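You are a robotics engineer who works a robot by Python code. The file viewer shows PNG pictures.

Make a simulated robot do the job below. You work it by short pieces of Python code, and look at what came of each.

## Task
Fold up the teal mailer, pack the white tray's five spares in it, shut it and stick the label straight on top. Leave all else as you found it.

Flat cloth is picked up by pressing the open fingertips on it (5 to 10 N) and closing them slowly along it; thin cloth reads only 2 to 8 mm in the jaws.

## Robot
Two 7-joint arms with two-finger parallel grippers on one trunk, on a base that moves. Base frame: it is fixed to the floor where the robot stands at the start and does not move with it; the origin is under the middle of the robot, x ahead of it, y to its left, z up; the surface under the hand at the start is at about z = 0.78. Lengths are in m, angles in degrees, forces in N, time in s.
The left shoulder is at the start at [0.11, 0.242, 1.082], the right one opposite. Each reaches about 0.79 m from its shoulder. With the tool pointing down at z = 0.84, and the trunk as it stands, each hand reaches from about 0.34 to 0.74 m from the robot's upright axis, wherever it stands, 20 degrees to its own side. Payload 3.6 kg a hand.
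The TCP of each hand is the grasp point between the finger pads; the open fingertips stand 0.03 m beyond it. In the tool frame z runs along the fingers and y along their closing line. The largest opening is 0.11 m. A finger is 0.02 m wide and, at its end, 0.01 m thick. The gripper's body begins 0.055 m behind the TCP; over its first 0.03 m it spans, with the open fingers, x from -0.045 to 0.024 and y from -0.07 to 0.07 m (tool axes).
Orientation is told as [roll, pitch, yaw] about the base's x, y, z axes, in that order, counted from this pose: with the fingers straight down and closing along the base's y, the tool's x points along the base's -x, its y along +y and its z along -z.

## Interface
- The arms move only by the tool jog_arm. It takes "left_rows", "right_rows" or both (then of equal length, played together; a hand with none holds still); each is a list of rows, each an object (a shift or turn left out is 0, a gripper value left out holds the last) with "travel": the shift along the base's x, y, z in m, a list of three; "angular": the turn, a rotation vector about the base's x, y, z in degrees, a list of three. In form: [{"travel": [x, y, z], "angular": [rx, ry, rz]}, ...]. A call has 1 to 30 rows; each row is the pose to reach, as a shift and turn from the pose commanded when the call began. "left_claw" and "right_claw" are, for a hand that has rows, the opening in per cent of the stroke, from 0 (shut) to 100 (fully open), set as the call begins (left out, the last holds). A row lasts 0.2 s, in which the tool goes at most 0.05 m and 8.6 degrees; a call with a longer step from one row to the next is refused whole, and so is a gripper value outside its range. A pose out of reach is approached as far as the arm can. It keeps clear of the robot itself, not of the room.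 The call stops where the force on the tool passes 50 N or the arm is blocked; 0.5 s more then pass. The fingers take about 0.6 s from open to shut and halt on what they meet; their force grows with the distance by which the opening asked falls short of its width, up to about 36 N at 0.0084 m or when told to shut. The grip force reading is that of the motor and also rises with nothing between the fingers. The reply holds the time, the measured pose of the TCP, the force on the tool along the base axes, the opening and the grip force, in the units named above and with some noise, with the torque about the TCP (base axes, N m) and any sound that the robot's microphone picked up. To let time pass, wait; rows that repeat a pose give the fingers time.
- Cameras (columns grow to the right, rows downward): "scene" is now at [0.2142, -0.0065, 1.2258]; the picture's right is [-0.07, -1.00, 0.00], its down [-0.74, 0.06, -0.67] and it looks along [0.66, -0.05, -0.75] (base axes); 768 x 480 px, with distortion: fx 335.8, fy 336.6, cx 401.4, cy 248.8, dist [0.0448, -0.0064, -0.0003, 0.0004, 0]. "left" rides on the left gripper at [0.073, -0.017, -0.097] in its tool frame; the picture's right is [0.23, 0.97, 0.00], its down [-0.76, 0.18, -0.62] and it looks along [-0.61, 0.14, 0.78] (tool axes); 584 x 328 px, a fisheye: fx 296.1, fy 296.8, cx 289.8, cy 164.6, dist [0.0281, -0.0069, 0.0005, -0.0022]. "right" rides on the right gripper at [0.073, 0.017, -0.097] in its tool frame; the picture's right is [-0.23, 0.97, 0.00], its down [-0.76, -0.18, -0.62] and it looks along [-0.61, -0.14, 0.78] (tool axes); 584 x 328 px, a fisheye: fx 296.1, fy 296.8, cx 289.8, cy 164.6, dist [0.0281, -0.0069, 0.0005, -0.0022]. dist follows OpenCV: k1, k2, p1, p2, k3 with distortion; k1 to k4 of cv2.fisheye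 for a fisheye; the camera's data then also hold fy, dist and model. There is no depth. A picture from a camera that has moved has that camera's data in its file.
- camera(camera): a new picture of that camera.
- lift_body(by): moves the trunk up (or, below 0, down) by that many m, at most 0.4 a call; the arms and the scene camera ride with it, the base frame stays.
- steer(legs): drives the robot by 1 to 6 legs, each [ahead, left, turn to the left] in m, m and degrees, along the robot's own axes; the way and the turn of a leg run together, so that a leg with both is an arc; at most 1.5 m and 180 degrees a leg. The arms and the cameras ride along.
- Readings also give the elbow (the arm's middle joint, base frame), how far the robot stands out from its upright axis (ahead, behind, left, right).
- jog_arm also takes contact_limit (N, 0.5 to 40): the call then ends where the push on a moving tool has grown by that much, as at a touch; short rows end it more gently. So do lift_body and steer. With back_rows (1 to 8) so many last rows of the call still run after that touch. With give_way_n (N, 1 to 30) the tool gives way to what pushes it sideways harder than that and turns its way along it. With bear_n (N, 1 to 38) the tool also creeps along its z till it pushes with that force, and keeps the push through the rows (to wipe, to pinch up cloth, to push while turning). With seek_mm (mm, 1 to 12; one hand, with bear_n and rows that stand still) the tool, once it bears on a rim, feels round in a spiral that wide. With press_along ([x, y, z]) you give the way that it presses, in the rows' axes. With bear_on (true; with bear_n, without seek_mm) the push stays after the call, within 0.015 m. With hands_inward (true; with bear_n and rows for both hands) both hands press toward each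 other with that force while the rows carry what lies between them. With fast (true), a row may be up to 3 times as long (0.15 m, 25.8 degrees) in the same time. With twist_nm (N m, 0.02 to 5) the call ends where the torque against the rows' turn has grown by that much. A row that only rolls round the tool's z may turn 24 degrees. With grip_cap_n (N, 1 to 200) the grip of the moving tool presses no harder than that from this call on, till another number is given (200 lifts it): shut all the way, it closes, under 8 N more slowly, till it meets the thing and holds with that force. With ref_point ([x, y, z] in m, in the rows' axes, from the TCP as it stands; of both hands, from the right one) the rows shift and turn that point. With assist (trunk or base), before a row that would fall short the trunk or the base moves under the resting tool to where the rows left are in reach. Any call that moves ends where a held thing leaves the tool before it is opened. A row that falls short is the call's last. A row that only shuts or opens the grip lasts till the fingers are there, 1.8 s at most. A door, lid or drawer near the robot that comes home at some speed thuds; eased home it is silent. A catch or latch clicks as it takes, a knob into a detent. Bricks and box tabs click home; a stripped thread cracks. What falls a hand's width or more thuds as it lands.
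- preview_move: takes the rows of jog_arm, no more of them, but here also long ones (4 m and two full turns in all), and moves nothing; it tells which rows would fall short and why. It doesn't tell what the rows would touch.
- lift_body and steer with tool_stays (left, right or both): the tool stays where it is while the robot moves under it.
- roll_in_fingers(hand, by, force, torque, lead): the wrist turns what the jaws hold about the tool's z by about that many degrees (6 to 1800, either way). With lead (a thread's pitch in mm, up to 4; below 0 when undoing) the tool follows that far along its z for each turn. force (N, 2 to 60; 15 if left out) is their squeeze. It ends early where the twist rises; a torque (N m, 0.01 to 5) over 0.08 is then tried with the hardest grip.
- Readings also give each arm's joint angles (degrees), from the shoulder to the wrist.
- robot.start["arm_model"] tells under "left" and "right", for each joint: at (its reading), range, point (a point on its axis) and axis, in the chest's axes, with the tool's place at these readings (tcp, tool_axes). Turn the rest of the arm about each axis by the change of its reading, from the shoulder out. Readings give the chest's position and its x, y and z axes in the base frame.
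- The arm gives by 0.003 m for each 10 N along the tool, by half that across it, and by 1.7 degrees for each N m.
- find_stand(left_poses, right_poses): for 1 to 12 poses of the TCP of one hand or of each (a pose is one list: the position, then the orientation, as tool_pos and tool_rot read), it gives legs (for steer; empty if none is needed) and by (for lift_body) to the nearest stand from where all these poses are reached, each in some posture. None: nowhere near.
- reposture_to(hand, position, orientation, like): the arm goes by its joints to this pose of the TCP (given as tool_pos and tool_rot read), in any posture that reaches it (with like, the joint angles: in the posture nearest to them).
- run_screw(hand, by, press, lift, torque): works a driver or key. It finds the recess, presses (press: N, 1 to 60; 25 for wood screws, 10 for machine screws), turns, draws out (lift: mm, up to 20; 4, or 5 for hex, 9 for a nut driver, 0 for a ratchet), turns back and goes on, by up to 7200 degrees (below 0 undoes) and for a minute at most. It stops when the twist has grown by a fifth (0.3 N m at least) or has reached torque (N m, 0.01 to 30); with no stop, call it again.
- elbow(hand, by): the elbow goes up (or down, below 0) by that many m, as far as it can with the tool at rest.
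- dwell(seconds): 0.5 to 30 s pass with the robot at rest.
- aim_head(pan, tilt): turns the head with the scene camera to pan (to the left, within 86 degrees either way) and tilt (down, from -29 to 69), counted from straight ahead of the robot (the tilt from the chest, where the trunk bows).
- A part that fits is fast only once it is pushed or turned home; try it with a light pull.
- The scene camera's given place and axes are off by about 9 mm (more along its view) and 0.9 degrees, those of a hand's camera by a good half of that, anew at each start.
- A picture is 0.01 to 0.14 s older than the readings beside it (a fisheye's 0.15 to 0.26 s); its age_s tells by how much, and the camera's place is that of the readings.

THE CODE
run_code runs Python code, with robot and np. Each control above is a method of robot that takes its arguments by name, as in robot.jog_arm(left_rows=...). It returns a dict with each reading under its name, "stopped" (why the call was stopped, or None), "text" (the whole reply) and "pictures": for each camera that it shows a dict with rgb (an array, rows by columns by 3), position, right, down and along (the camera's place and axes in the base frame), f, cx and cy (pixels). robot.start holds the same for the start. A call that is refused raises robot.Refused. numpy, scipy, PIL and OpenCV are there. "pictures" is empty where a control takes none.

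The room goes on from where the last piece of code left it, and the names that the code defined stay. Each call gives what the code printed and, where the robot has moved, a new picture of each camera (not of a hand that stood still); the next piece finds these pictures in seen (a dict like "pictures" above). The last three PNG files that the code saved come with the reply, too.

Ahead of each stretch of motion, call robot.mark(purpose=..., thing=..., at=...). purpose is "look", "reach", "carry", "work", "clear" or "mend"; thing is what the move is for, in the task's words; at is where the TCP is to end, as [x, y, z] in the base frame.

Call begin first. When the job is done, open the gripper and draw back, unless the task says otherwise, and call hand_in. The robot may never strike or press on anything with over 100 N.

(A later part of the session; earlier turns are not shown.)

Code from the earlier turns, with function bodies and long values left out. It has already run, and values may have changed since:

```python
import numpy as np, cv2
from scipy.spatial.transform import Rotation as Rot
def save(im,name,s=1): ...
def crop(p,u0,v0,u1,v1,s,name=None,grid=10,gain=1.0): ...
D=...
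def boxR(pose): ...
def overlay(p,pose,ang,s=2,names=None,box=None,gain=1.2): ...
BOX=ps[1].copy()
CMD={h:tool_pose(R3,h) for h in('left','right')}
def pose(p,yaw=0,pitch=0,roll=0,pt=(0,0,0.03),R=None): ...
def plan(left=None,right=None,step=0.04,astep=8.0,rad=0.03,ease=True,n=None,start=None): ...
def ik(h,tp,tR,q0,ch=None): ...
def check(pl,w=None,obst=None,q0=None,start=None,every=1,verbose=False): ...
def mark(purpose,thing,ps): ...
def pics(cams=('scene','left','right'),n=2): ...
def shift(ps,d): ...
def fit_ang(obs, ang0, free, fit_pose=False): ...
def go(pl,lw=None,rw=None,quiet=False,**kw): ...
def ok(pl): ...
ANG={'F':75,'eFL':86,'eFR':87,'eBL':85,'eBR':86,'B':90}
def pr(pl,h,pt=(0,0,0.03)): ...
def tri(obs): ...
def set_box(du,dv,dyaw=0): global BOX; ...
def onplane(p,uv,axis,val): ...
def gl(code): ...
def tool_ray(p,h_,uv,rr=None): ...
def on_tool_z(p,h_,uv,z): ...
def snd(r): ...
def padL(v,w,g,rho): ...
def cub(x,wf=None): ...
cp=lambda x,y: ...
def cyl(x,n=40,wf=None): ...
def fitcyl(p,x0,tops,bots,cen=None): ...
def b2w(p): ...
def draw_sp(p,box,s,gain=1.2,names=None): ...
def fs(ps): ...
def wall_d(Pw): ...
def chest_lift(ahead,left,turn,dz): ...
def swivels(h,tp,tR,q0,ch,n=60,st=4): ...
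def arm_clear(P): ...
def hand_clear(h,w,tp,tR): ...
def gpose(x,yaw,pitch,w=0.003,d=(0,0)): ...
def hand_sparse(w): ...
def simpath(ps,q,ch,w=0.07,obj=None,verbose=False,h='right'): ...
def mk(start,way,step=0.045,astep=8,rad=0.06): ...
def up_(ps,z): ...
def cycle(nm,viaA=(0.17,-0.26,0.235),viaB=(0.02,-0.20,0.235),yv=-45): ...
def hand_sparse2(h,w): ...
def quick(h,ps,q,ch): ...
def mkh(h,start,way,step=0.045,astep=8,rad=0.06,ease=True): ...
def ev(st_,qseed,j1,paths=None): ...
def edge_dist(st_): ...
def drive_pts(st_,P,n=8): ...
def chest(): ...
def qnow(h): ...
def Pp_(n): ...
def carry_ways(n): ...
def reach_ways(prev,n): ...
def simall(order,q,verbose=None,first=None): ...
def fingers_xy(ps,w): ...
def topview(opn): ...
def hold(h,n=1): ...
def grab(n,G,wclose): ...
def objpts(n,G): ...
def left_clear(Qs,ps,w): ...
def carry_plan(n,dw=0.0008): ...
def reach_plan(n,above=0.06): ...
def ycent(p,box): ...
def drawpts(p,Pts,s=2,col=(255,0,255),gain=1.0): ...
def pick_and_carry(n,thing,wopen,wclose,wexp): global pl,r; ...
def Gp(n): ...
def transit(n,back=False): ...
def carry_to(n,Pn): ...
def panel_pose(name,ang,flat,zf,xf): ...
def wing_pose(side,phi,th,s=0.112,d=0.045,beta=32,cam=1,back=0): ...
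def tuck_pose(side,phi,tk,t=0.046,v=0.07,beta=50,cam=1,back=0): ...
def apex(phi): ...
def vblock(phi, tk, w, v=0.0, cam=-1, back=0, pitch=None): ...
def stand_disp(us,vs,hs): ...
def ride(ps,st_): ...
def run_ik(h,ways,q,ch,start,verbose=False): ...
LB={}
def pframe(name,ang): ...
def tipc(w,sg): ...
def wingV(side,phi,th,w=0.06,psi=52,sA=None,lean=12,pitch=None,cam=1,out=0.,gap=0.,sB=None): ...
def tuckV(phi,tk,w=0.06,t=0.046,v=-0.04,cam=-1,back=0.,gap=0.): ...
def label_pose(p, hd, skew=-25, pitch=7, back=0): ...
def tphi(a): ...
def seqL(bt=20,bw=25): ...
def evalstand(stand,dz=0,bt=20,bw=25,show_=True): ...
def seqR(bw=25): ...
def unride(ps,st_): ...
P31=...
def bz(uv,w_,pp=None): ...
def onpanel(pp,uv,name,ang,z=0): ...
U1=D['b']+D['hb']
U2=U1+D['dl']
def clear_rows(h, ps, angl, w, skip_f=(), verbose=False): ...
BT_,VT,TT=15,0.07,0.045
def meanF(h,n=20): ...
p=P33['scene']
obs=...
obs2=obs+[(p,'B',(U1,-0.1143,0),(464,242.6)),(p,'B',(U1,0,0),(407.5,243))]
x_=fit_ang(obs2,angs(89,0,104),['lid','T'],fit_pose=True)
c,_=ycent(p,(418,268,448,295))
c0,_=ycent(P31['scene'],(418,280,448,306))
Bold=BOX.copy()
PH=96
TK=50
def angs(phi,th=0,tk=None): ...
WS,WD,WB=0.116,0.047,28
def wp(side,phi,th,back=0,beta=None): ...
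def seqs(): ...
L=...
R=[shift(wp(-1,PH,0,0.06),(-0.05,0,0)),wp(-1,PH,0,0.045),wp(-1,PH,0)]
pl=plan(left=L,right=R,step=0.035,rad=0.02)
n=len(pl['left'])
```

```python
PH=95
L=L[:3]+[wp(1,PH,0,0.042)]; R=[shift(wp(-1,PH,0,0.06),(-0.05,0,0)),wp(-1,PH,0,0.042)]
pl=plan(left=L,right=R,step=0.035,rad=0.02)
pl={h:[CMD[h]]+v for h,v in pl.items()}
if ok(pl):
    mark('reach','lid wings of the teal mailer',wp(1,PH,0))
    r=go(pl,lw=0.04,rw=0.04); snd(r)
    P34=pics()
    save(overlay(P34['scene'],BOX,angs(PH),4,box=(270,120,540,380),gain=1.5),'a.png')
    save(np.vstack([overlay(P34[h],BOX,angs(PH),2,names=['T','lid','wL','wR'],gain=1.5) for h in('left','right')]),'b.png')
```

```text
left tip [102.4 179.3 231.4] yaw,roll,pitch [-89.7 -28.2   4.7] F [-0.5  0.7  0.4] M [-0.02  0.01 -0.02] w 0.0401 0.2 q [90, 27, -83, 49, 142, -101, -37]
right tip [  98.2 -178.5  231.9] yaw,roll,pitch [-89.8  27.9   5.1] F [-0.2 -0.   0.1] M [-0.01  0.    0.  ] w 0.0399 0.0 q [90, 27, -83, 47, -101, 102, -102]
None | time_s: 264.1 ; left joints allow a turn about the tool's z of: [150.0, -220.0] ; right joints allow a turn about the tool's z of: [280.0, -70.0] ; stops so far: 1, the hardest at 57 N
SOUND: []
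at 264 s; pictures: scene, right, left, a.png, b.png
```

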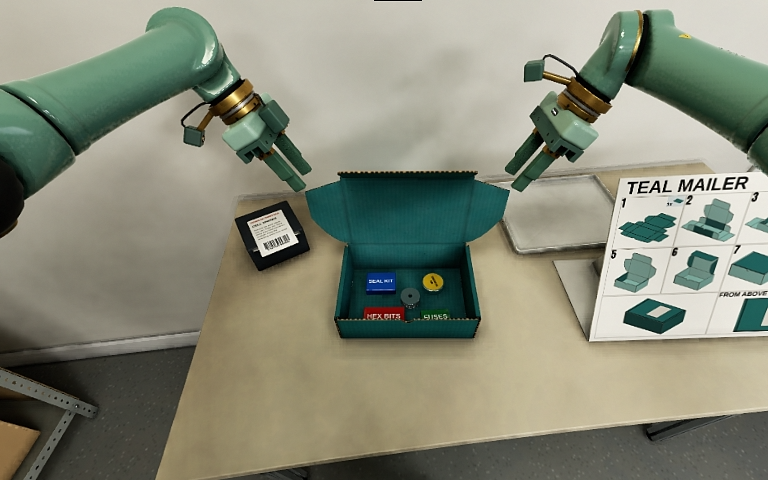

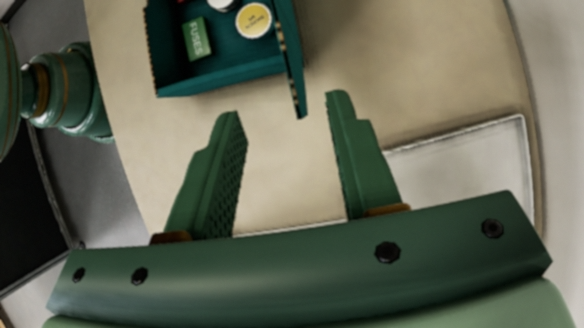

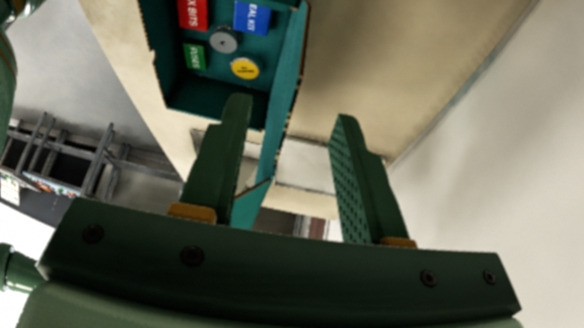

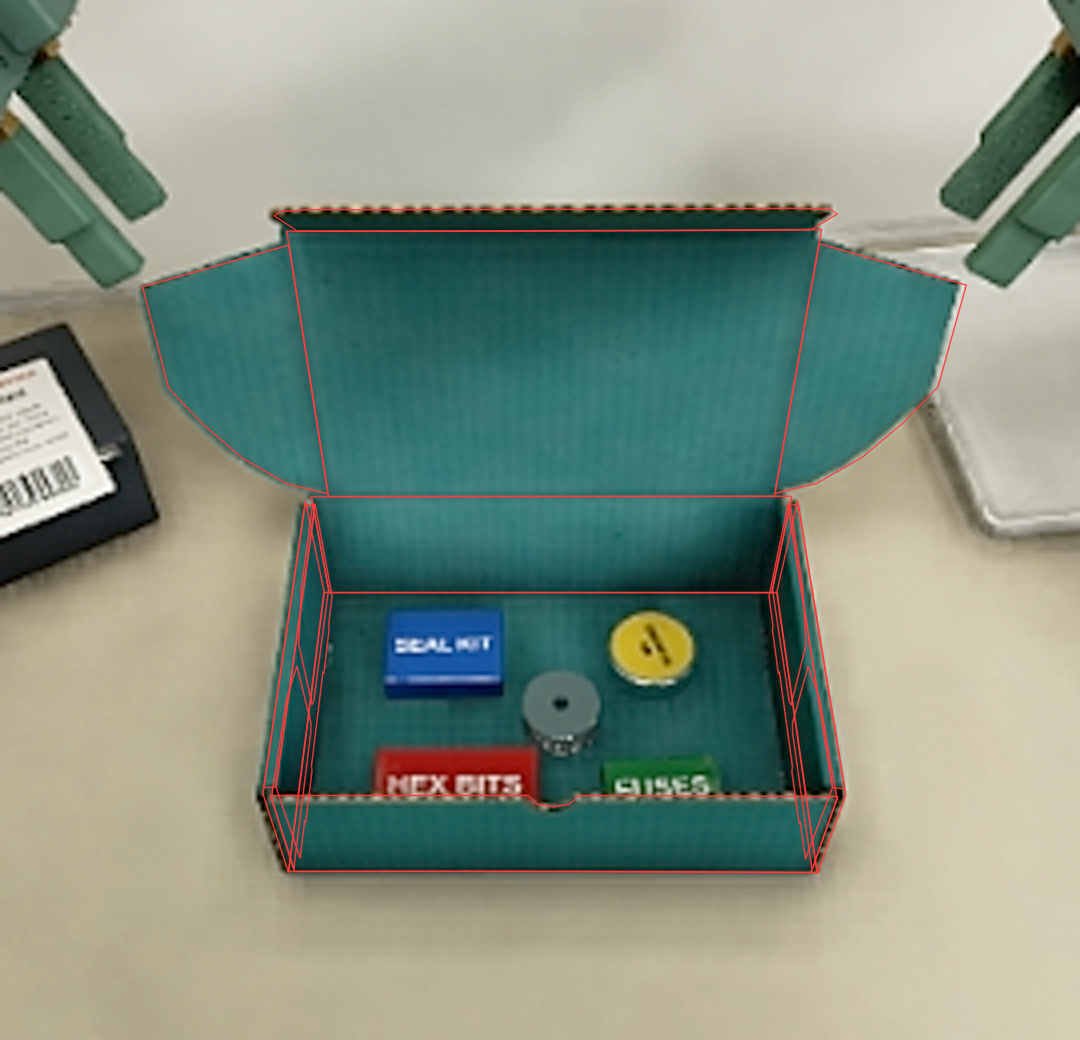

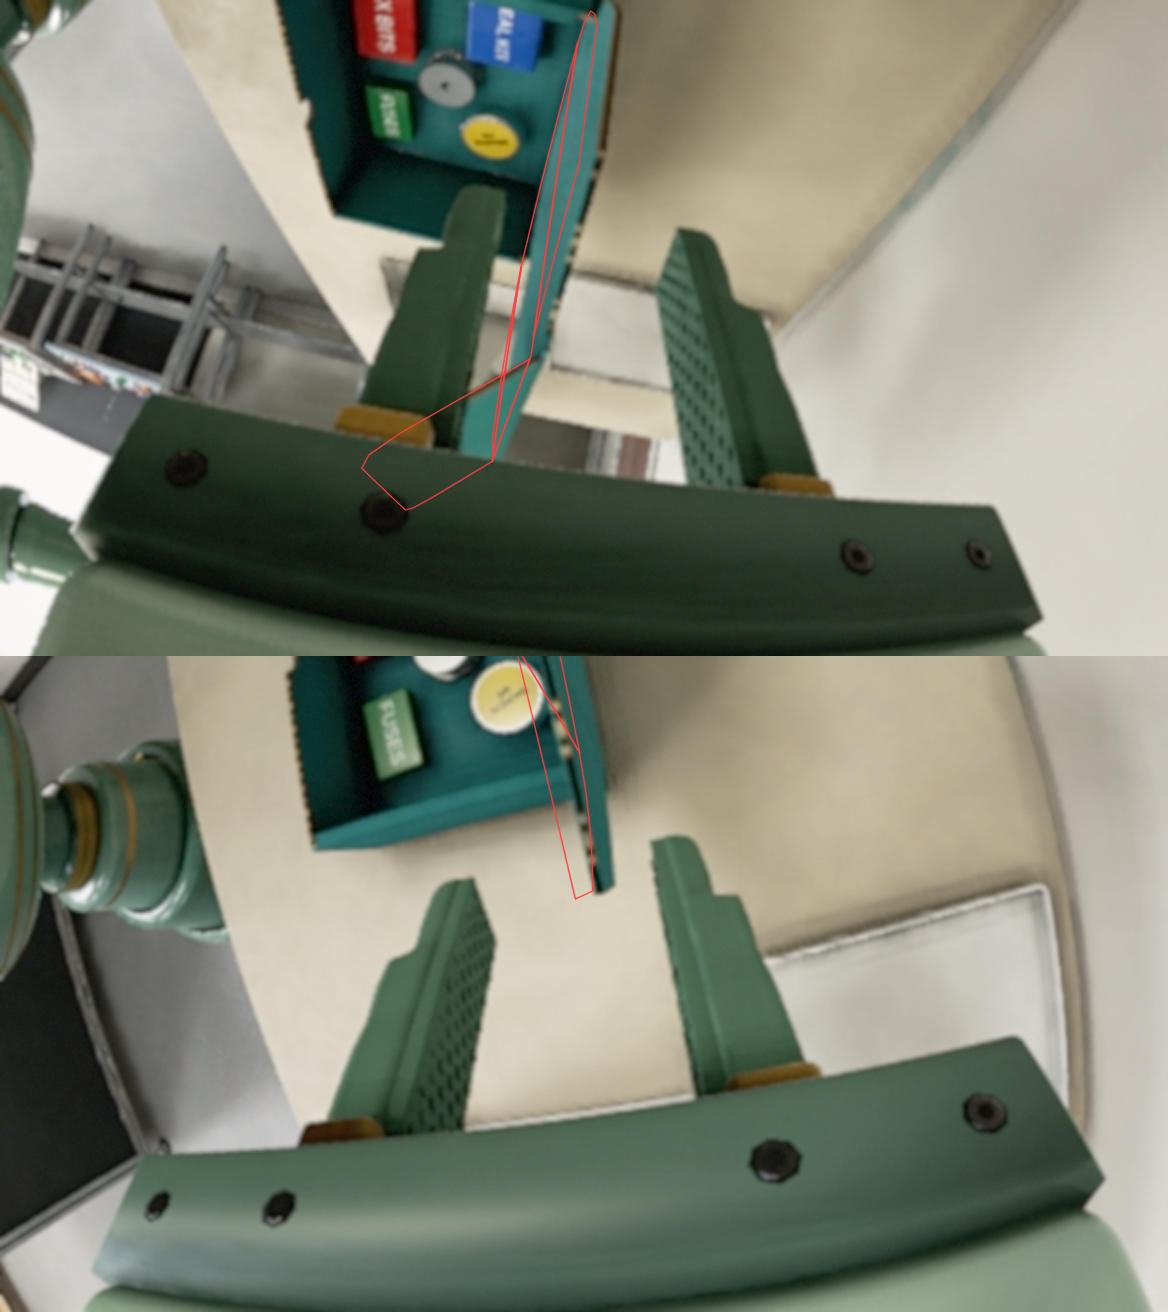

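```python
p=P34['scene']
save(crop(p,298,163,410,345,6,grid=5,gain=1.6),'a.png'); save(crop(p,405,163,517,345,6,grid=5,gain=1.6),'b.png')
PH=96.5
ths=[3,8,14,20.5,27.5,34.5,41.5,48.5,55.5,62.5,69.5,76.5,83.5,90.5,97,102,105]
for sd,h in((1,'left'),(-1,'right')):
    print(h,clear_rows(h,[wp(sd,PH,a) for a in ths],[angs(PH,a) for a in ths],0.003,('wL','wR')))
```

```text
left {'fing': (0.0205, 16), 'body': (0.0011, 15)}
right {'fing': (0.0205, 16), 'body': (0.0011, 15)}
at 264 s; pictures: a.png, b.png
```

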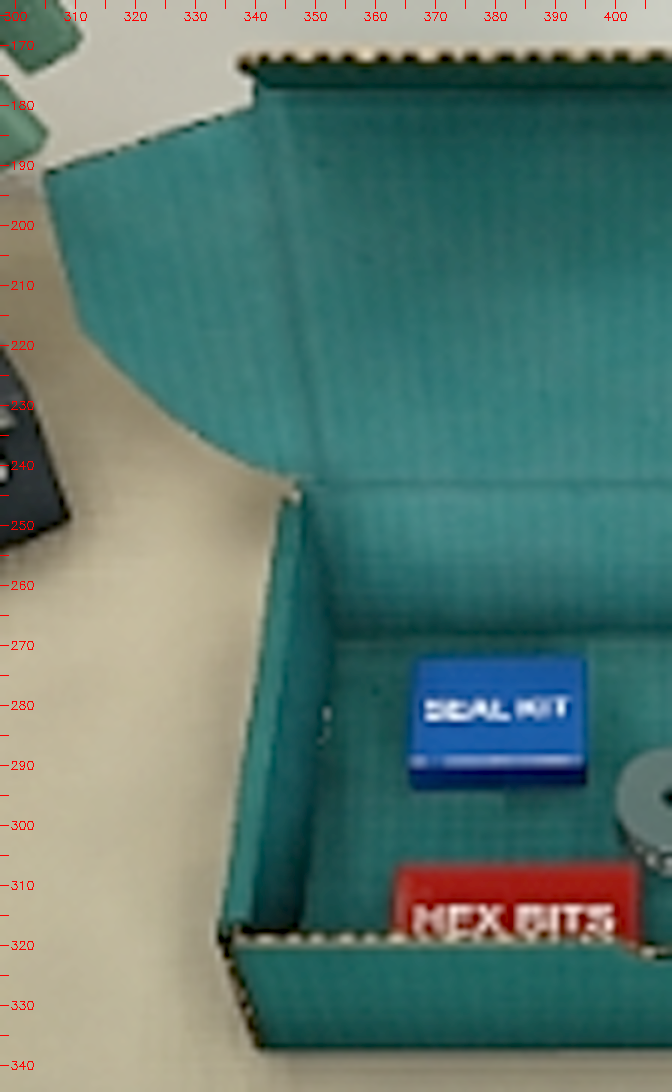

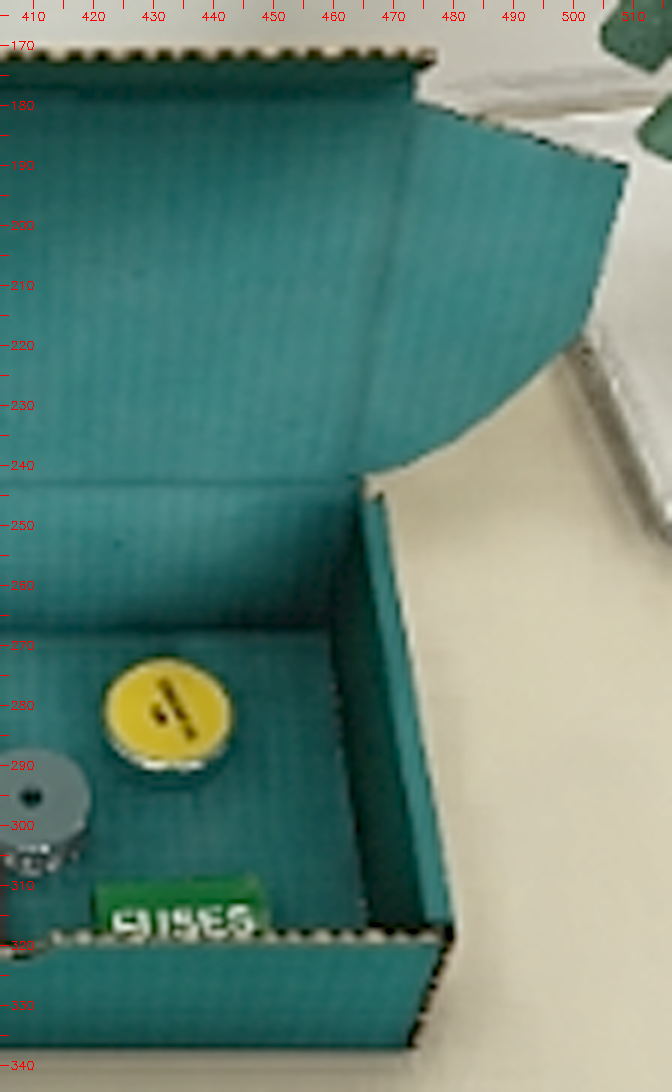

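```python
def box_obs(p,bl,br,tl_,tr_):
    o=[]
    if bl: o.append((p,'base',(-0.0828,0.128,-0.002),bl))
    if br: o.append((p,'base',(-0.0828,-0.128,-0.002),br))
    if tl_: o.append((p,'F',(-D['b']-0.0755,0.1268,-0.001),tl_))
    if tr_: o.append((p,'F',(-D['b']-0.0755,-0.1268,-0.001),tr_))
    return o
obs=box_obs(p,(340.3,337.5),(473.5,337.3),(333.7,319),(480.2,318.7))+[(p,'wR',(U1+0.1285,-0.182),(509.2,190)),(p,'wL',(U1+0.1285,0.182),(304.6,191.2)),(p,'T',(U2+0.0685,0,-0.001),(407,172.2)),(p,'B',(U1,0,0),(406.5,243))]
x_=fit_ang(obs,angs(96,0,50),['lid','T'],fit_pose=True); d=boxR(BOX).T@[x_[2],x_[3],0]
print('phi',180-x_[0]-88,'shift',d,x_[4])
set_box(d[0],d[1],x_[4]); TK=float(x_[1])
WS,WD,WB=0.117,0.049,33
ths=[3,8,14,20.5,27.5,34.5,41.5,48.5,55.5,62.5,69.5,76.5,83.5,90.5,96.5,100.5,102]
for sd,h in((1,'left'),(-1,'right')):
    print(h,clear_rows(h,[wp(sd,PH,a) for a in ths],[angs(PH,a) for a in ths],0.003,('wL','wR')))
pl=plan(left=[wp(1,PH,0)],right=[wp(-1,PH,0)],step=0.02); n0=len(pl['left'])
full={'left':pl['left']+[wp(1,PH,a) for a in ths],'right':pl['right']+[wp(-1,PH,a) for a in ths]}
print(n0,ok(full)); check(full,w={'left':0.003,'right':0.003})
```

```text
{'lid': np.float64(-4.0), 'T': np.float64(54.1)} [0.0005 0.002  0.1829] [-0.4  0.2  0.3  0.3  0.4 -0.4 -0.  -0.3 -0.   0.1 -0.2 -0.2  0.1 -0.
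 -0.3  0.3]
phi 96.04752354675404 shift [0.0009817  0.00183049 0.        ] 0.18292872407039715
left {'fing': (0.0252, 16), 'body': (0.0062, 16)}
right {'fing': (0.0252, 16), 'body': (0.0062, 16)}
4 True
21 rows {'l_ik': (-0.0, 20), 'l_low': (0.247, 3), 'r_ik': (-0.0, 20), 'board': (0.065, 3), 'r_low': (0.242, 3), 'hands': (0.051, 20)} {'left': [103, 21, -110, 96, 92, -87, 119], 'right': [89, 25, -91, 96, -156, 102, 53]}
at 264 s; pictures: scene
```

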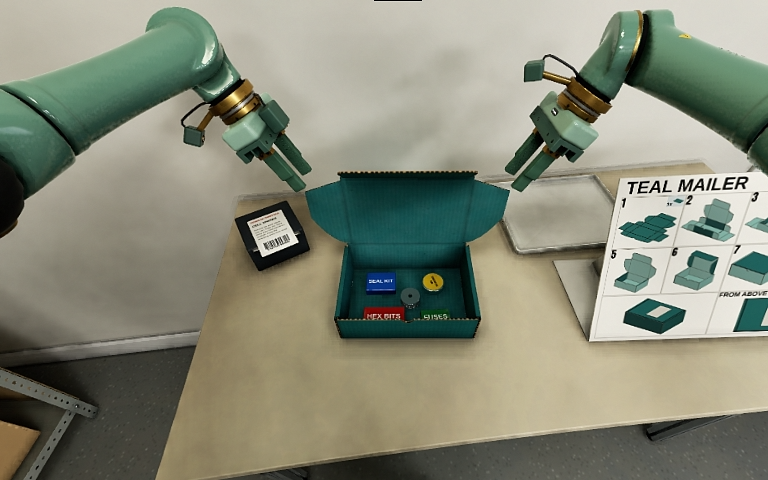

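```python
r=go(pl,quiet=True)
if not r['stopped']:
    r=go({'left':[CMD['left']],'right':[CMD['right']]},lw=0.0002,rw=0.0002)
    pl={'left':[wp(1,PH,a) for a in ths],'right':[wp(-1,PH,a) for a in ths]}
    good=all(0.001<r[h+'_grip_width']<0.005 and np.linalg.norm(r[h+'_force'])<8 for h in('left','right'))
    print(good)
    if good and ok(pl):
        mark('work','lid wings of the teal mailer',pl['left'][-1])
        r=go(pl); snd(r)
        P35=pics()
        save(overlay(P35['scene'],BOX,angs(PH,102),4,box=(270,120,540,380),gain=1.5),'a.png')
```

```text
left tip [ 98.7 162.1 196.1] yaw,roll,pitch [-90.5 -32.9   6.8] F [ 0.2 -0.9  0.2] M [-0.02 -0.04  0.  ] w 0.0019 36.0 q [85, 25, -80, 44, 143, -98, -43]
right tip [ 100.  -165.   195.1] yaw,roll,pitch [-90.2  33.3   6.3] F [0.9 0.1 0.5] M [ 0.03 -0.1  -0.04] w 0.0019 36.1 q [85, 23, -81, 40, -97, 100, -106]
None | time_s: 266.6 ; left joints allow a turn about the tool's z of: [140.0, -220.0] ; right joints allow a turn about the tool's z of: [280.0, -60.0] ; stops so far: 1, the hardest at 57 N
True
left tip [ 47.8 104.9 199. ] yaw,roll,pitch [  9.6   6.2 -25.9] F [ 0.3  0.7 -0.3] M [ 0.04 -0.   -0.06] w 0.0019 36.0 q [104, 22, -111, 97, 92, -86, 119]
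right tip [  50.2 -105.9  200.4] yaw,roll,pitch [169.9  -6.5 -26.3] F [-1.2 -0.1  1.6] M [-0.04 -0.01  0.12] w 0.0019 36.1 q [92, 25, -95, 97, -153, 100, 56]
None | time_s: 270.6 ; left joints allow a turn about the tool's z of: [290.0, -50.0] ; right joints allow a turn about the tool's z of: [120.0, -260.0] ; stops so far: 1, the hardest at 57 N
SOUND: []
at 271 s; pictures: scene, right, left, a.png
```

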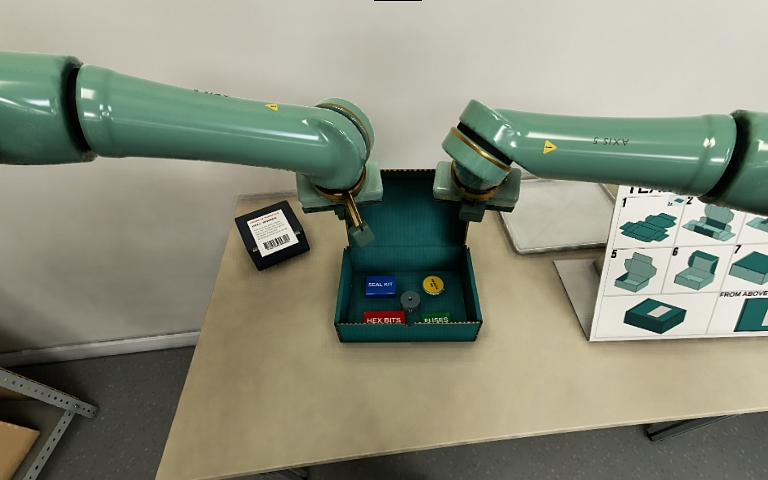

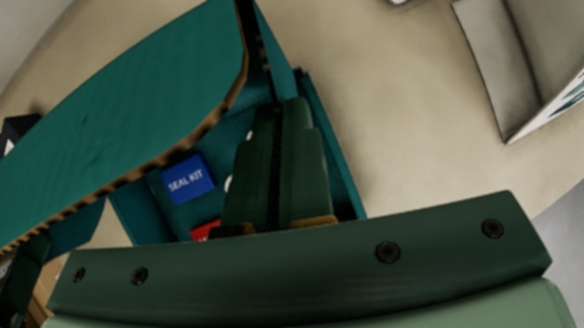

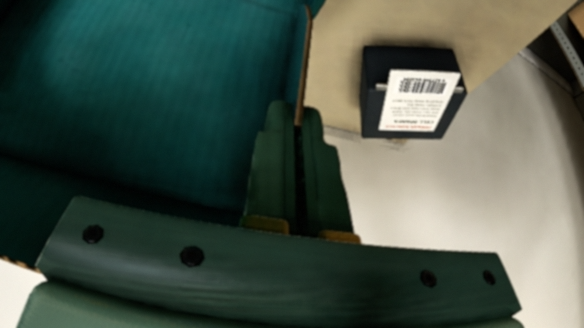

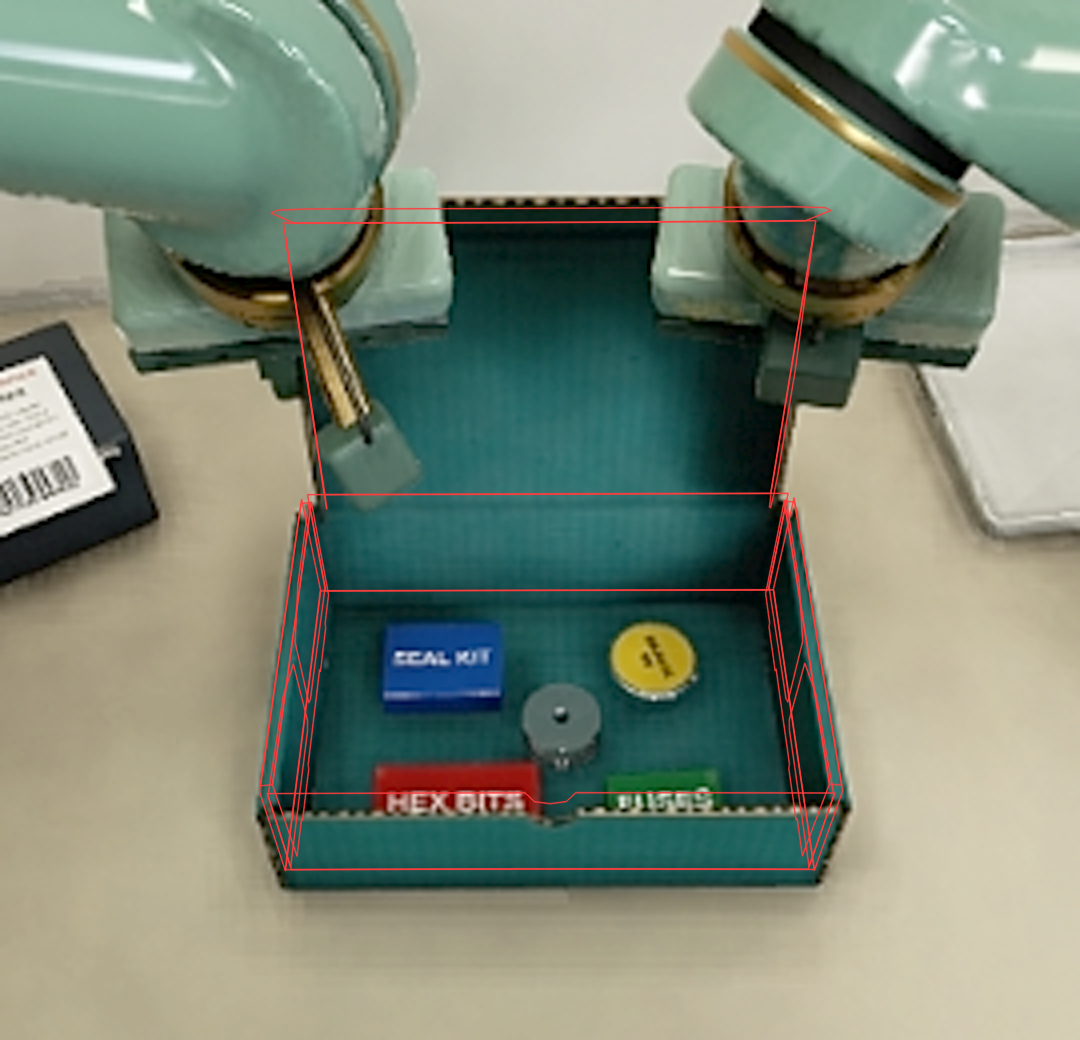

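```python
p=P35['scene']
save(crop(p,326,235,492,350,7,grid=5,gain=1.7),'a.png')
```

```text
at 271 s; pictures: a.png
```

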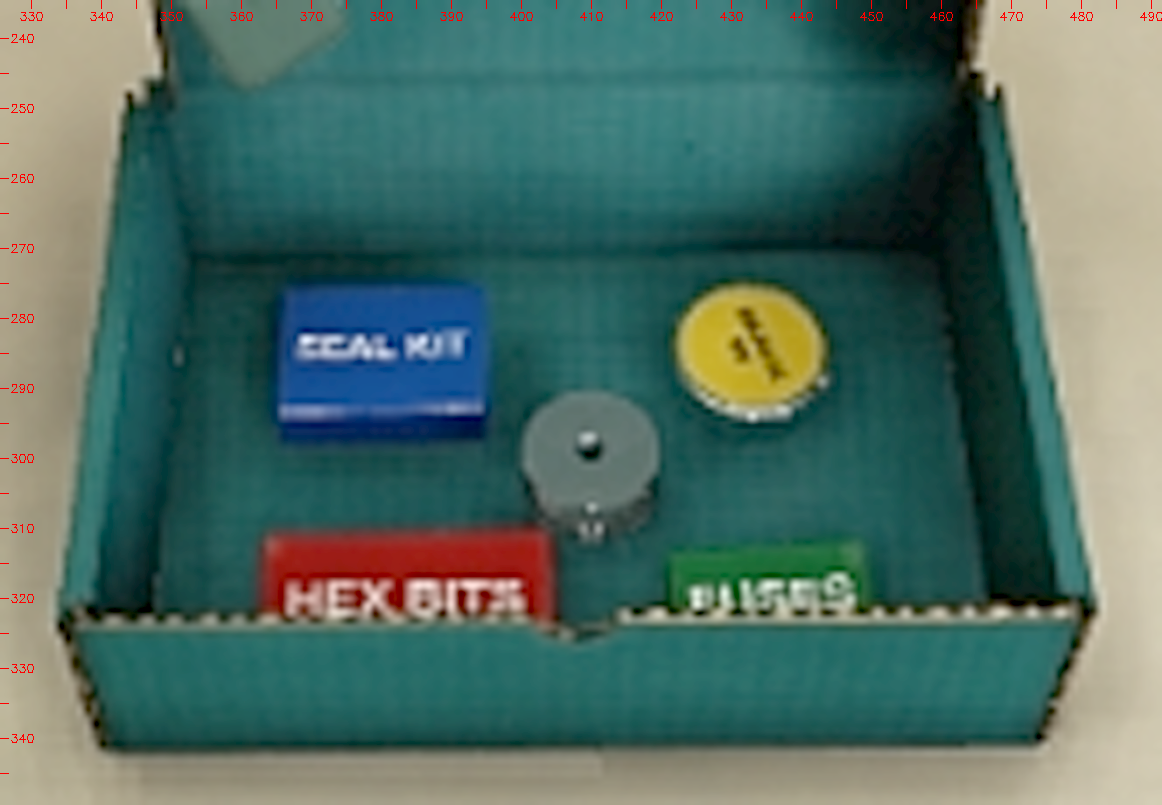

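```python
obs=box_obs(p,(340,342.2),(474.8,341.0),(333.5,323.8),(482.2,321.8))+[(p,'base',(0.0815,0.1187,0),(352.5,271.5)),(p,'base',(0.0815,-0.1187,0),(459.8,270))]
x_=fit_ang(obs,angs(96),[],fit_pose=True); d=boxR(BOX).T@[x_[0],x_[1],0]; print(d,x_[2])
set_box(d[0],d[1],x_[2]); PH=96.2
def toV(sd):
    cur=CMD['left' if sd>0 else 'right']
    W3=wingV(sd,PH,50,out=0.014,gap=0.010,cam=sd)
    return [shift((cur[0]-0.03*cur[1][:,2],cur[1]),(0,sd*0.006,0)),shift((cur[0]-0.052*cur[1][:,2],slerpR(cur[1],W3[1],0.2)),(0.004,sd*0.045,0)),shift(W3,(0,sd*0.028,0.036)),W3]
def slerpR(A,B,t): return Rot.from_rotvec(t*Rot.from_matrix(B@A.T).as_rotvec()).as_matrix()@A
pl=plan(left=toV(1),right=toV(-1),step=0.03,rad=0.015); n=len(pl['left']); print(n,ok(pl)); pr(pl,'left')
for th in(44,50,58):
    print(th,[clear_rows(h,pl[h][2:],[angs(PH,th)]*n,0.06) for h in('left','right')])
check(pl,w={'left':0.06,'right':0.06})
```

```text
{} [-0.0082 -0.0025  0.6078] [-0.1  0.3  0.3  0.1  0.5 -0.2 -0.5  0.2 -0.3 -0.4 -0.1 -0. ]
[-0.00852183 -0.00027902  0.        ] 0.6077855296618208
11 True
[ 53.6 106.4 214. ] [  9.6   6.2 -26. ]
[ 43.2 122.3 234.6] [ 13.3   5.9 -22.5]
[ 40.3 142.1 243.3] [ 19.4   4.9 -16.9]
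[ 47.1 151.6 243.8] [ 25.4   3.3 -11.4]
[ 56.1 158.6 242.6] [31.2  1.2 -6.1]
[ 65.1 165.2 241.8] [36.7 -1.4 -1.1]
[ 74.4 171.6 241.2] [42.  -4.5  3.7]
[ 83.8 177.8 240.9] [47.1 -8.1  8.2]
[ 93.1 177.7 233.3] [ 51.8 -11.8  12.2]
[ 93.5 163.2 214.4] [ 52.  -12.   12.4]
[ 93.5 155.9 204.9] [ 52.  -12.   12.4]
44 [{'fing': (0.0034, 0), 'body': (0.044, 1)}, {'fing': (0.0028, 0), 'body': (0.0439, 2)}]
50 [{'fing': (0.0034, 0), 'body': (0.044, 1)}, {'fing': (0.0028, 0), 'body': (0.0439, 2)}]
58 [{'fing': (0.0034, 0), 'body': (0.044, 1)}, {'fing': (0.0028, 0), 'body': (0.0439, 2)}]
11 rows {'l_ik': (-0.0, 10), 'l_low': (0.275, 10), 'r_ik': (-0.0, 10), 'board': (0.097, 9), 'r_low': (0.272, 0), 'hands': (0.054, 0)} {'left': [96, 15, -104, 40, 151, -106, 111], 'right': [91, 12, -85, 33, -119, 117, 34]}
at 271 s; pictures: scene
```

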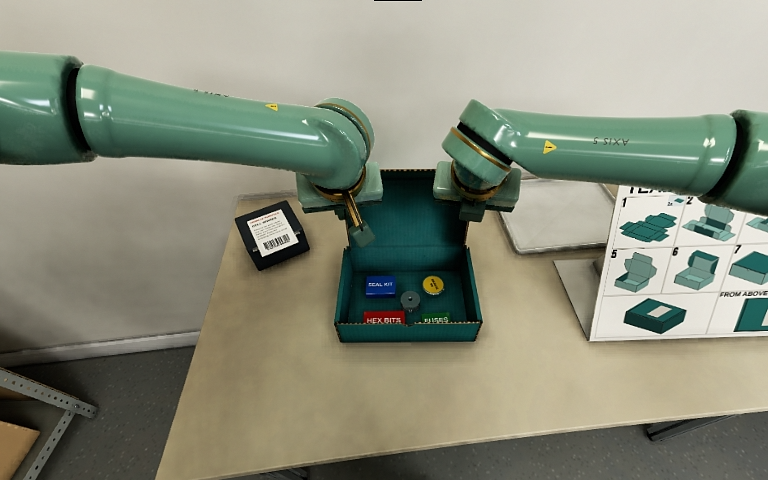

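```python
def toV(sd):
    cur=CMD['left' if sd>0 else 'right']
    W3=wingV(sd,PH,50,out=0.014,gap=0.010,cam=sd)
    return [shift((cur[0]-0.03*cur[1][:,2],cur[1]),(-0.004,sd*0.008,0)),shift((cur[0]-0.045*cur[1][:,2],slerpR(cur[1],W3[1],0.12)),(-0.002,sd*0.062,0)),shift(W3,(0,sd*0.03,0.034)),W3]
pl=plan(left=toV(1),right=toV(-1),step=0.03,rad=0.015); n=len(pl['left']); print(n,ok(pl)); pr(pl,'left')
def densify(ps,k=3):
    out=[]
    for a,b in zip(ps,ps[1:]): out+=[(a[0]+(b[0]-a[0])*t,slerpR(a[1],b[1],t)) for t in np.arange(k)/k]
    return out+[ps[-1]]
for th in(44,56):
    print(th,[clear_rows(h,densify(pl[h][1:]),[angs(PH,th)]*60,0.06) for h in('left','right')])
check(pl,w={'left':0.06,'right':0.06})
```

```text
12 True
[ 52.4 107.2 212.8] [  9.6   6.2 -26. ]
[ 41.1 124.2 230.8] [ 11.1   6.1 -24.5]
[ 37.7 152.3 237.4] [ 14.3   5.8 -21.6]
[ 43.1 165.4 238.9] [ 20.3   4.7 -16.1]
[ 51.2 169.5 238.2] [ 26.1   3.1 -10.8]
[ 59.4 173.3 237.8] [31.7  1.  -5.6]
[ 67.7 176.7 237.6] [37.1 -1.6 -0.7]
[ 76.1 180.  237.8] [42.3 -4.7  3.9]
[ 84.7 183.  238.2] [47.3 -8.2  8.3]
[ 93.2 179.1 231.3] [ 51.8 -11.9  12.3]
[ 93.5 163.6 213.7] [ 52.  -12.   12.4]
[ 93.5 155.9 204.9] [ 52.  -12.   12.4]
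44 [{'fing': (0.0096, 4), 'body': (0.0361, 0)}, {'fing': (0.0101, 30), 'body': (0.0362, 0)}]
56 [{'fing': (0.0096, 4), 'body': (0.0361, 0)}, {'fing': (0.0105, 4), 'body': (0.0362, 0)}]
12 rows {'l_ik': (-0.0, 11), 'l_low': (0.275, 11), 'r_ik': (-0.0, 11), 'board': (0.096, 9), 'r_low': (0.271, 0), 'hands': (0.055, 0)} {'left': [97, 15, -104, 40, 151, -106, 111], 'right': [91, 12, -86, 33, -119, 117, 34]}
at 271 s; pictures: scene
```

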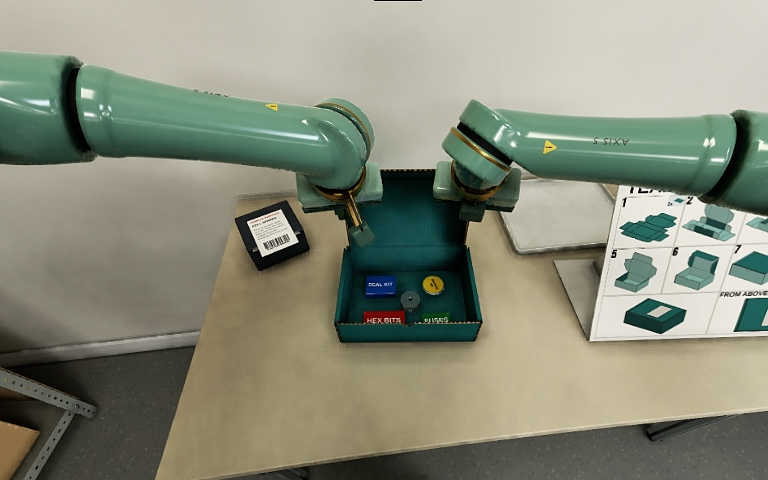

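```python
pl={h:[CMD[h]]+v for h,v in pl.items()}
mark('reach','lid of the teal mailer',pl['left'][-1])
r=go(pl,lw=0.06,rw=0.06); snd(r)
P36=pics()
save(overlay(P36['scene'],BOX,angs(PH,48),4,box=(270,120,540,380),gain=1.5),'a.png')
save(np.vstack([overlay(P36[h],BOX,angs(PH,48),2,names=['T','lid','wL','wR','sL','sR','F'],gain=1.5) for h in('left','right')]),'b.png')
```

```text
left tip [ 95.5 154.5 207.8] yaw,roll,pitch [ 52.1 -12.1  12.8] F [ 0.4 -0.1  0.6] M [0.   0.   0.02] w 0.06 0.2 q [95, 15, -97, 39, 147, -111, 114]
right tip [  93.7 -157.3  204.7] yaw,roll,pitch [128.   11.7  12.5] F [-0.8 -0.2  1.4] M [-0.01  0.01  0.02] w 0.0593 0.1 q [92, 12, -90, 34, -114, 115, 36]
None | time_s: 273.6 ; left joints allow a turn about the tool's z of: [300.0, -60.0] ; right joints allow a turn about the tool's z of: [140.0, -210.0] ; stops so far: 1, the hardest at 57 N
SOUND: []
at 274 s; pictures: scene, right, left, a.png, b.png
```

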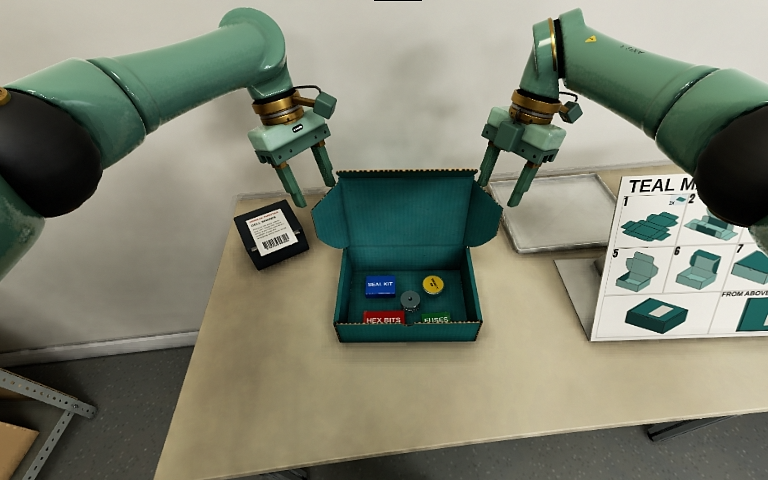

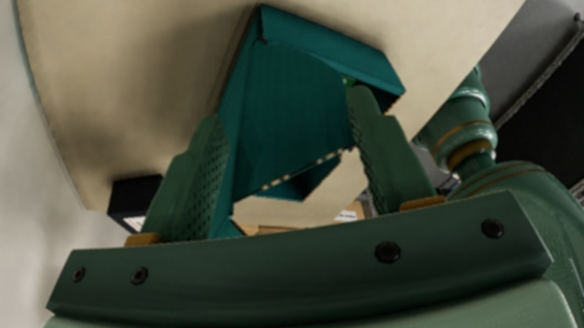

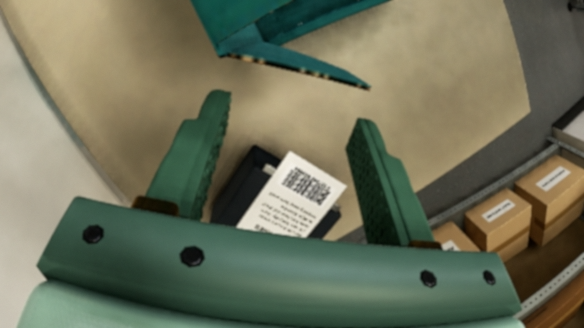

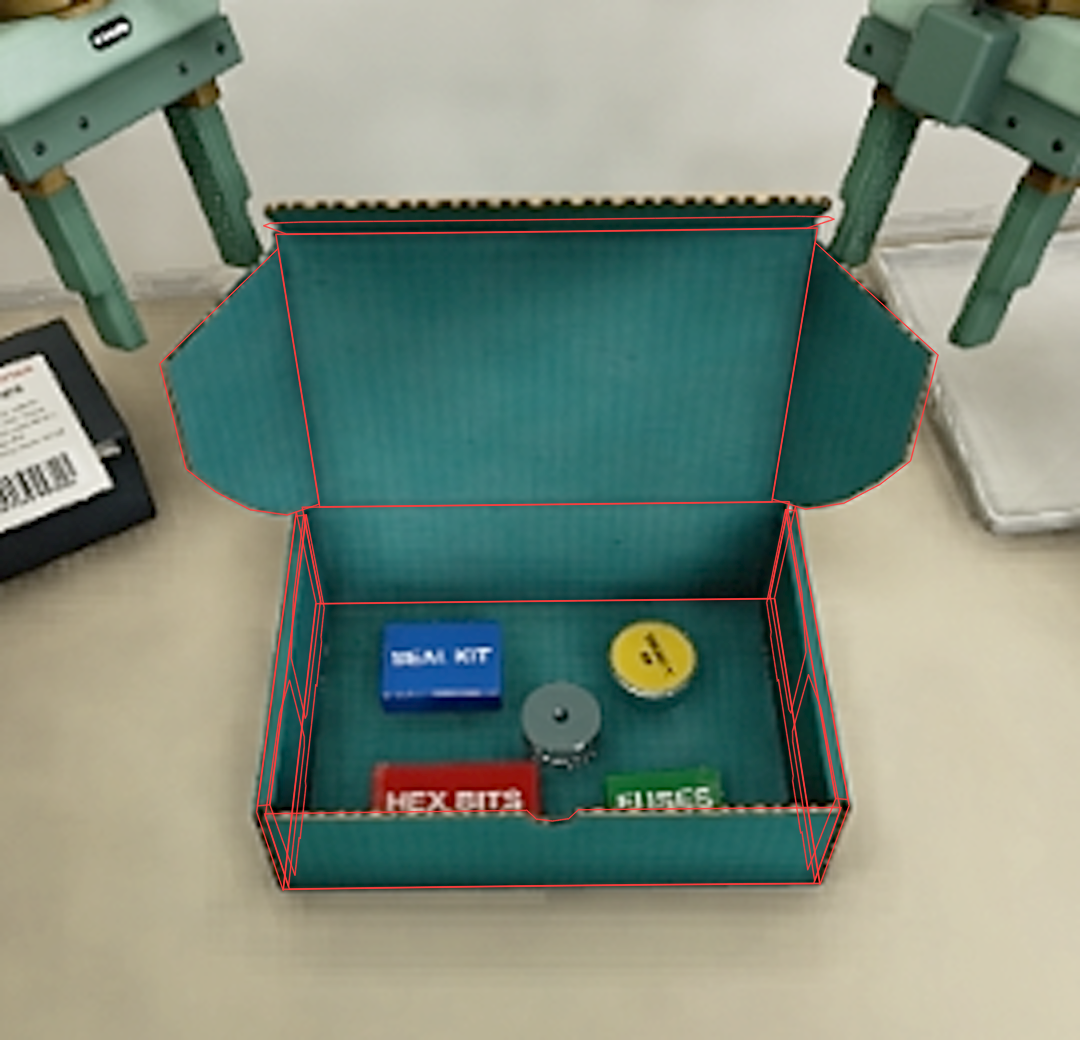

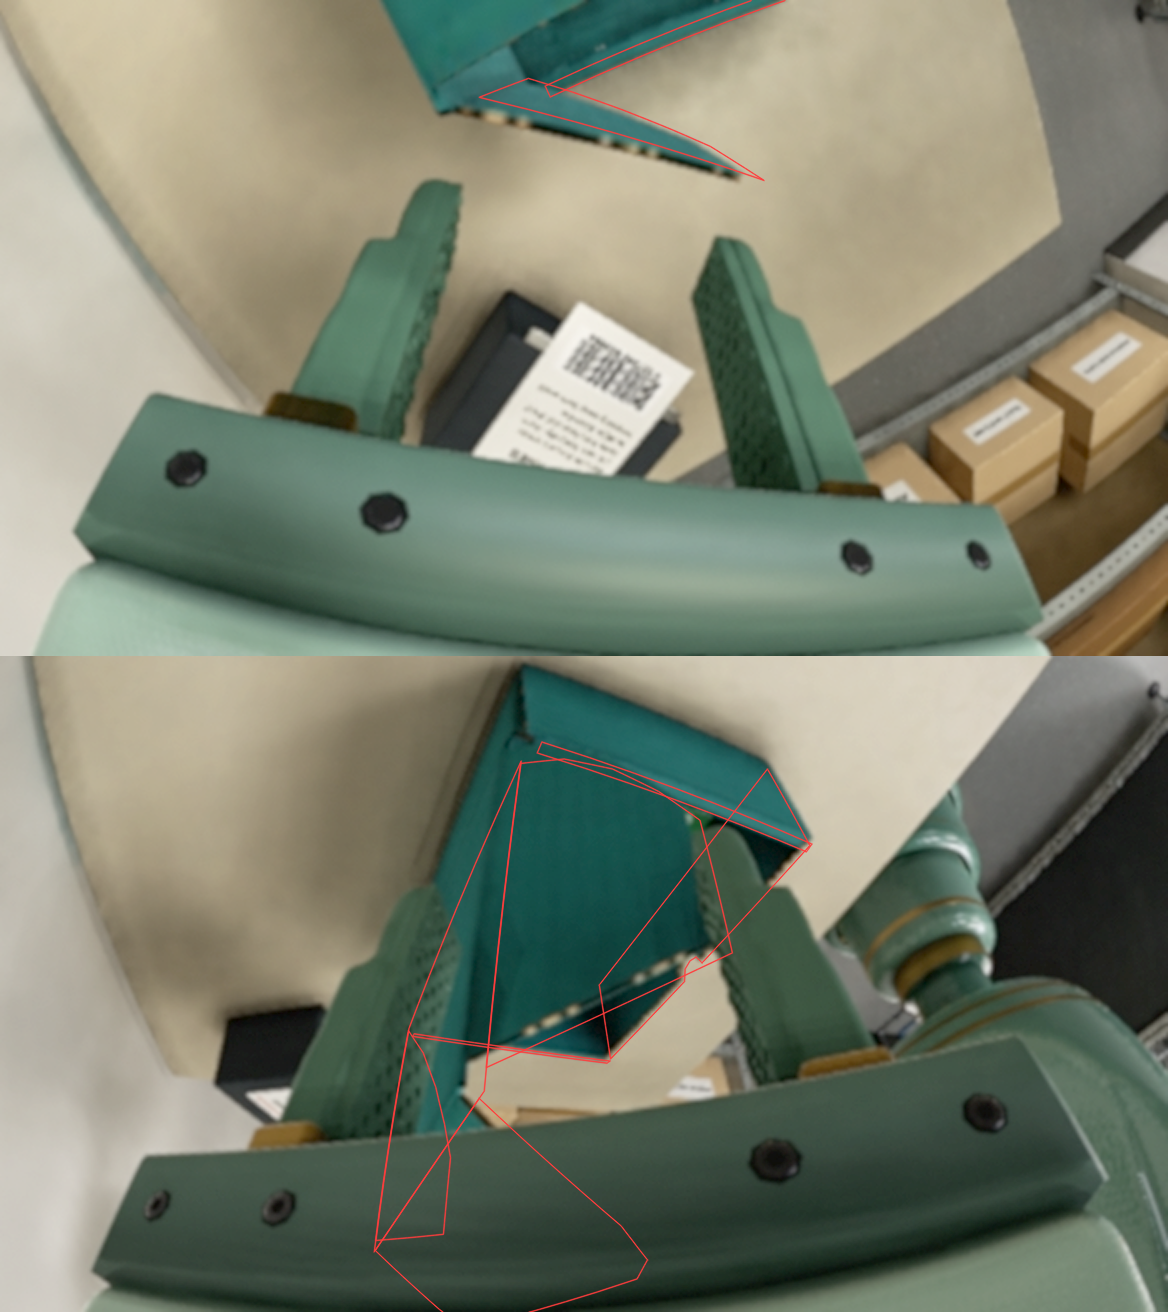

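```python
PH=97.2; TK=50
K=[(PH,48,0.002,0.012,0.112),(PH,60,0,0.012,0.113),(96,72,0,0.010,0.116),(95,85,0,0.006,0.119),(93,95,0,0.002,0.121),(89,98,0,0,0.121),(84,98,0,0,0.12),(79,98,0,0,0.119)]
Wy={}
for sd,h in((1,'left'),(-1,'right')):
    Wy[h]=[]
    for ph,th,o,g,sA in K:
        Wy[h].append(wingV(sd,ph,th,cam=sd,out=o,gap=g,sA=sA))
        if sd>0: print(ph,th,wingV.info,clear_rows(h,[Wy[h][-1]],[angs(ph,th)],0.06,('wL','wR','lid')),clear_rows(h,[Wy[h][-1]],[angs(ph,th)],0.06)['fing'])
    print(h,clear_rows(h,Wy[h],[angs(k[0],k[1]) for k in K],0.06,('wL','wR','lid')))
pl=plan(**Wy,step=0.013,rad=0.005); print(len(pl['left']),ok(pl)); check(pl,w={'left':0.06,'right':0.06}); pr(pl,'left')
```

```text
97.2 48 {'B': array([ 0.1156,  0.1154, -0.0147]), 'A': array([ 0.112 ,  0.0595, -0.0047])} {'fing': (0.0237, 0), 'body': (0.0387, 0)} (0.0051, 0)
97.2 60 {'B': array([ 0.1161,  0.1004, -0.0147]), 'A': array([ 0.113 ,  0.0398, -0.0027])} {'fing': (0.0192, 0), 'body': (0.0288, 0)} (0.0046, 0)
96 72 {'B': array([ 0.1184,  0.0924, -0.0127]), 'A': array([ 0.116 ,  0.0378, -0.0027])} {'fing': (0.0172, 0), 'body': (0.0249, 0)} (0.0033, 0)
95 85 {'B': array([ 0.1208,  0.0843, -0.0087]), 'A': array([ 0.119 ,  0.0396, -0.0027])} {'fing': (0.0133, 0), 'body': (0.0197, 0)} (0.0047, 0)
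93 95 {'B': array([ 0.1217,  0.0771, -0.0047]), 'A': array([ 0.121 ,  0.0431, -0.0027])} {'fing': (0.0102, 0), 'body': (0.0173, 0)} (0.0031, 0)
89 98 {'B': array([ 0.1194,  0.0745, -0.0027]), 'A': array([ 0.121 ,  0.0452, -0.0027])} {'fing': (0.0103, 0), 'body': (0.0164, 0)} (0.004, 0)
84 98 {'B': array([ 0.1156,  0.0746, -0.0027]), 'A': array([ 0.12  ,  0.0451, -0.0027])} {'fing': (0.014, 0), 'body': (0.0169, 0)} (0.0043, 0)
79 98 {'B': array([ 0.1118,  0.0746, -0.0027]), 'A': array([ 0.119 ,  0.0447, -0.0027])} {'fing': (0.0146, 0), 'body': (0.0177, 0)} (0.0046, 0)
left {'fing': (0.0102, 4), 'body': (0.0164, 5)}
right {'fing': (0.0102, 4), 'body': (0.012, 3)}
10 True
10 rows {'l_ik': (-0.0, 9), 'l_low': (0.26, 2), 'r_ik': (-0.0, 9), 'board': (0.1, 0), 'r_low': (0.263, 9), 'hands': (0.11, 7)} {'left': [95, 22, -100, 69, 134, -91, 125], 'right': [87, 21, -84, 66, -118, 103, 63]}
[ 94.2 151.8 200.9] [ 52.  -12.   12.5]
[ 95.5 143.7 192.9] [ 52.  -12.   12.7]
[ 96.  132.7 190.6] [ 52.  -12.   12.7]
[ 93.7 121.7 192.4] [ 52.  -12.   12.5]
[ 87.8 112.6 195.9] [ 52.  -12.   12.1]
[ 79.9 104.7 197.9] [ 52.  -12.   11.5]
[ 69.8 100.9 196.5] [ 52.  -12.   10.4]
[ 59.8 100.3 192.3] [ 52.  -12.    8.8]
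[ 52.2 100.4 188.1] [ 52.  -12.    7.5]
[ 48.5 100.4 185.9] [ 52.  -12.    6.9]
at 274 s; pictures: scene
```

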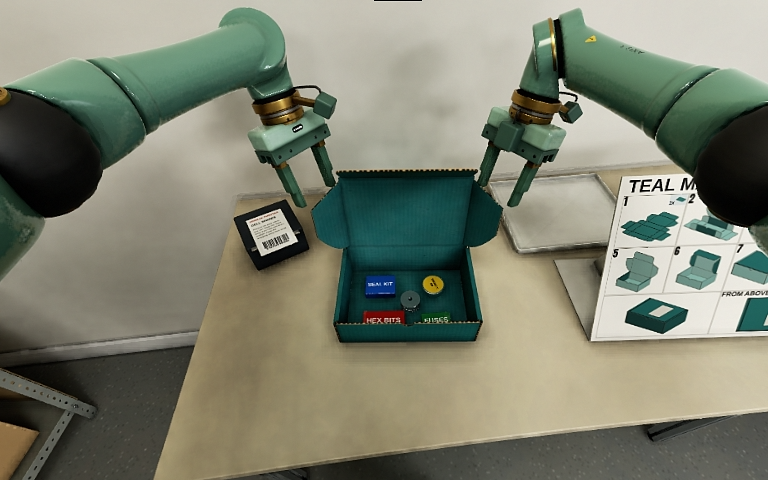

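```python
K[0]=(PH,48,0.002,0.015,0.112); K[1]=(PH,60,0,0.014,0.113)
Wy={h:[wingV(sd,ph,th,cam=sd,out=o,gap=g,sA=sA) for ph,th,o,g,sA in K] for sd,h in((1,'left'),(-1,'right'))}
pl=plan(**Wy,step=0.013,rad=0.005)
if ok(pl):
    mark('work','lid and wings of the teal mailer',pl['left'][-1])
    r=go(pl); snd(r)
    P37=pics()
    save(overlay(P37['scene'],BOX,angs(79,98),4,box=(270,120,540,380),gain=1.5),'a.png')
    save(np.vstack([overlay(P37[h],BOX,angs(79,98),2,names=['T','lid','wL','wR','sL','sR','F'],gain=1.5) for h in('left','right')]),'b.png')
```

```text
left tip [ 47.7 101.  185.4] yaw,roll,pitch [ 52.3 -11.7   6.7] F [1.3 1.  0.7] M [ 0.06 -0.01 -0.07] w 0.06 0.1 q [92, 23, -94, 70, 130, -95, 128]
right tip [  47.7 -101.4  185.5] yaw,roll,pitch [128.1  11.7   7.2] F [ 0.8 -2.5  1.8] M [-0.05  0.11  0.13] w 0.0595 0.4 q [87, 21, -85, 66, -117, 104, 63]
None | time_s: 276.2 ; left joints allow a turn about the tool's z of: [320.0, -70.0] ; right joints allow a turn about the tool's z of: [130.0, -240.0] ; stops so far: 1, the hardest at 57 N
SOUND: []
at 276 s; pictures: scene, right, left, a.png, b.png
```

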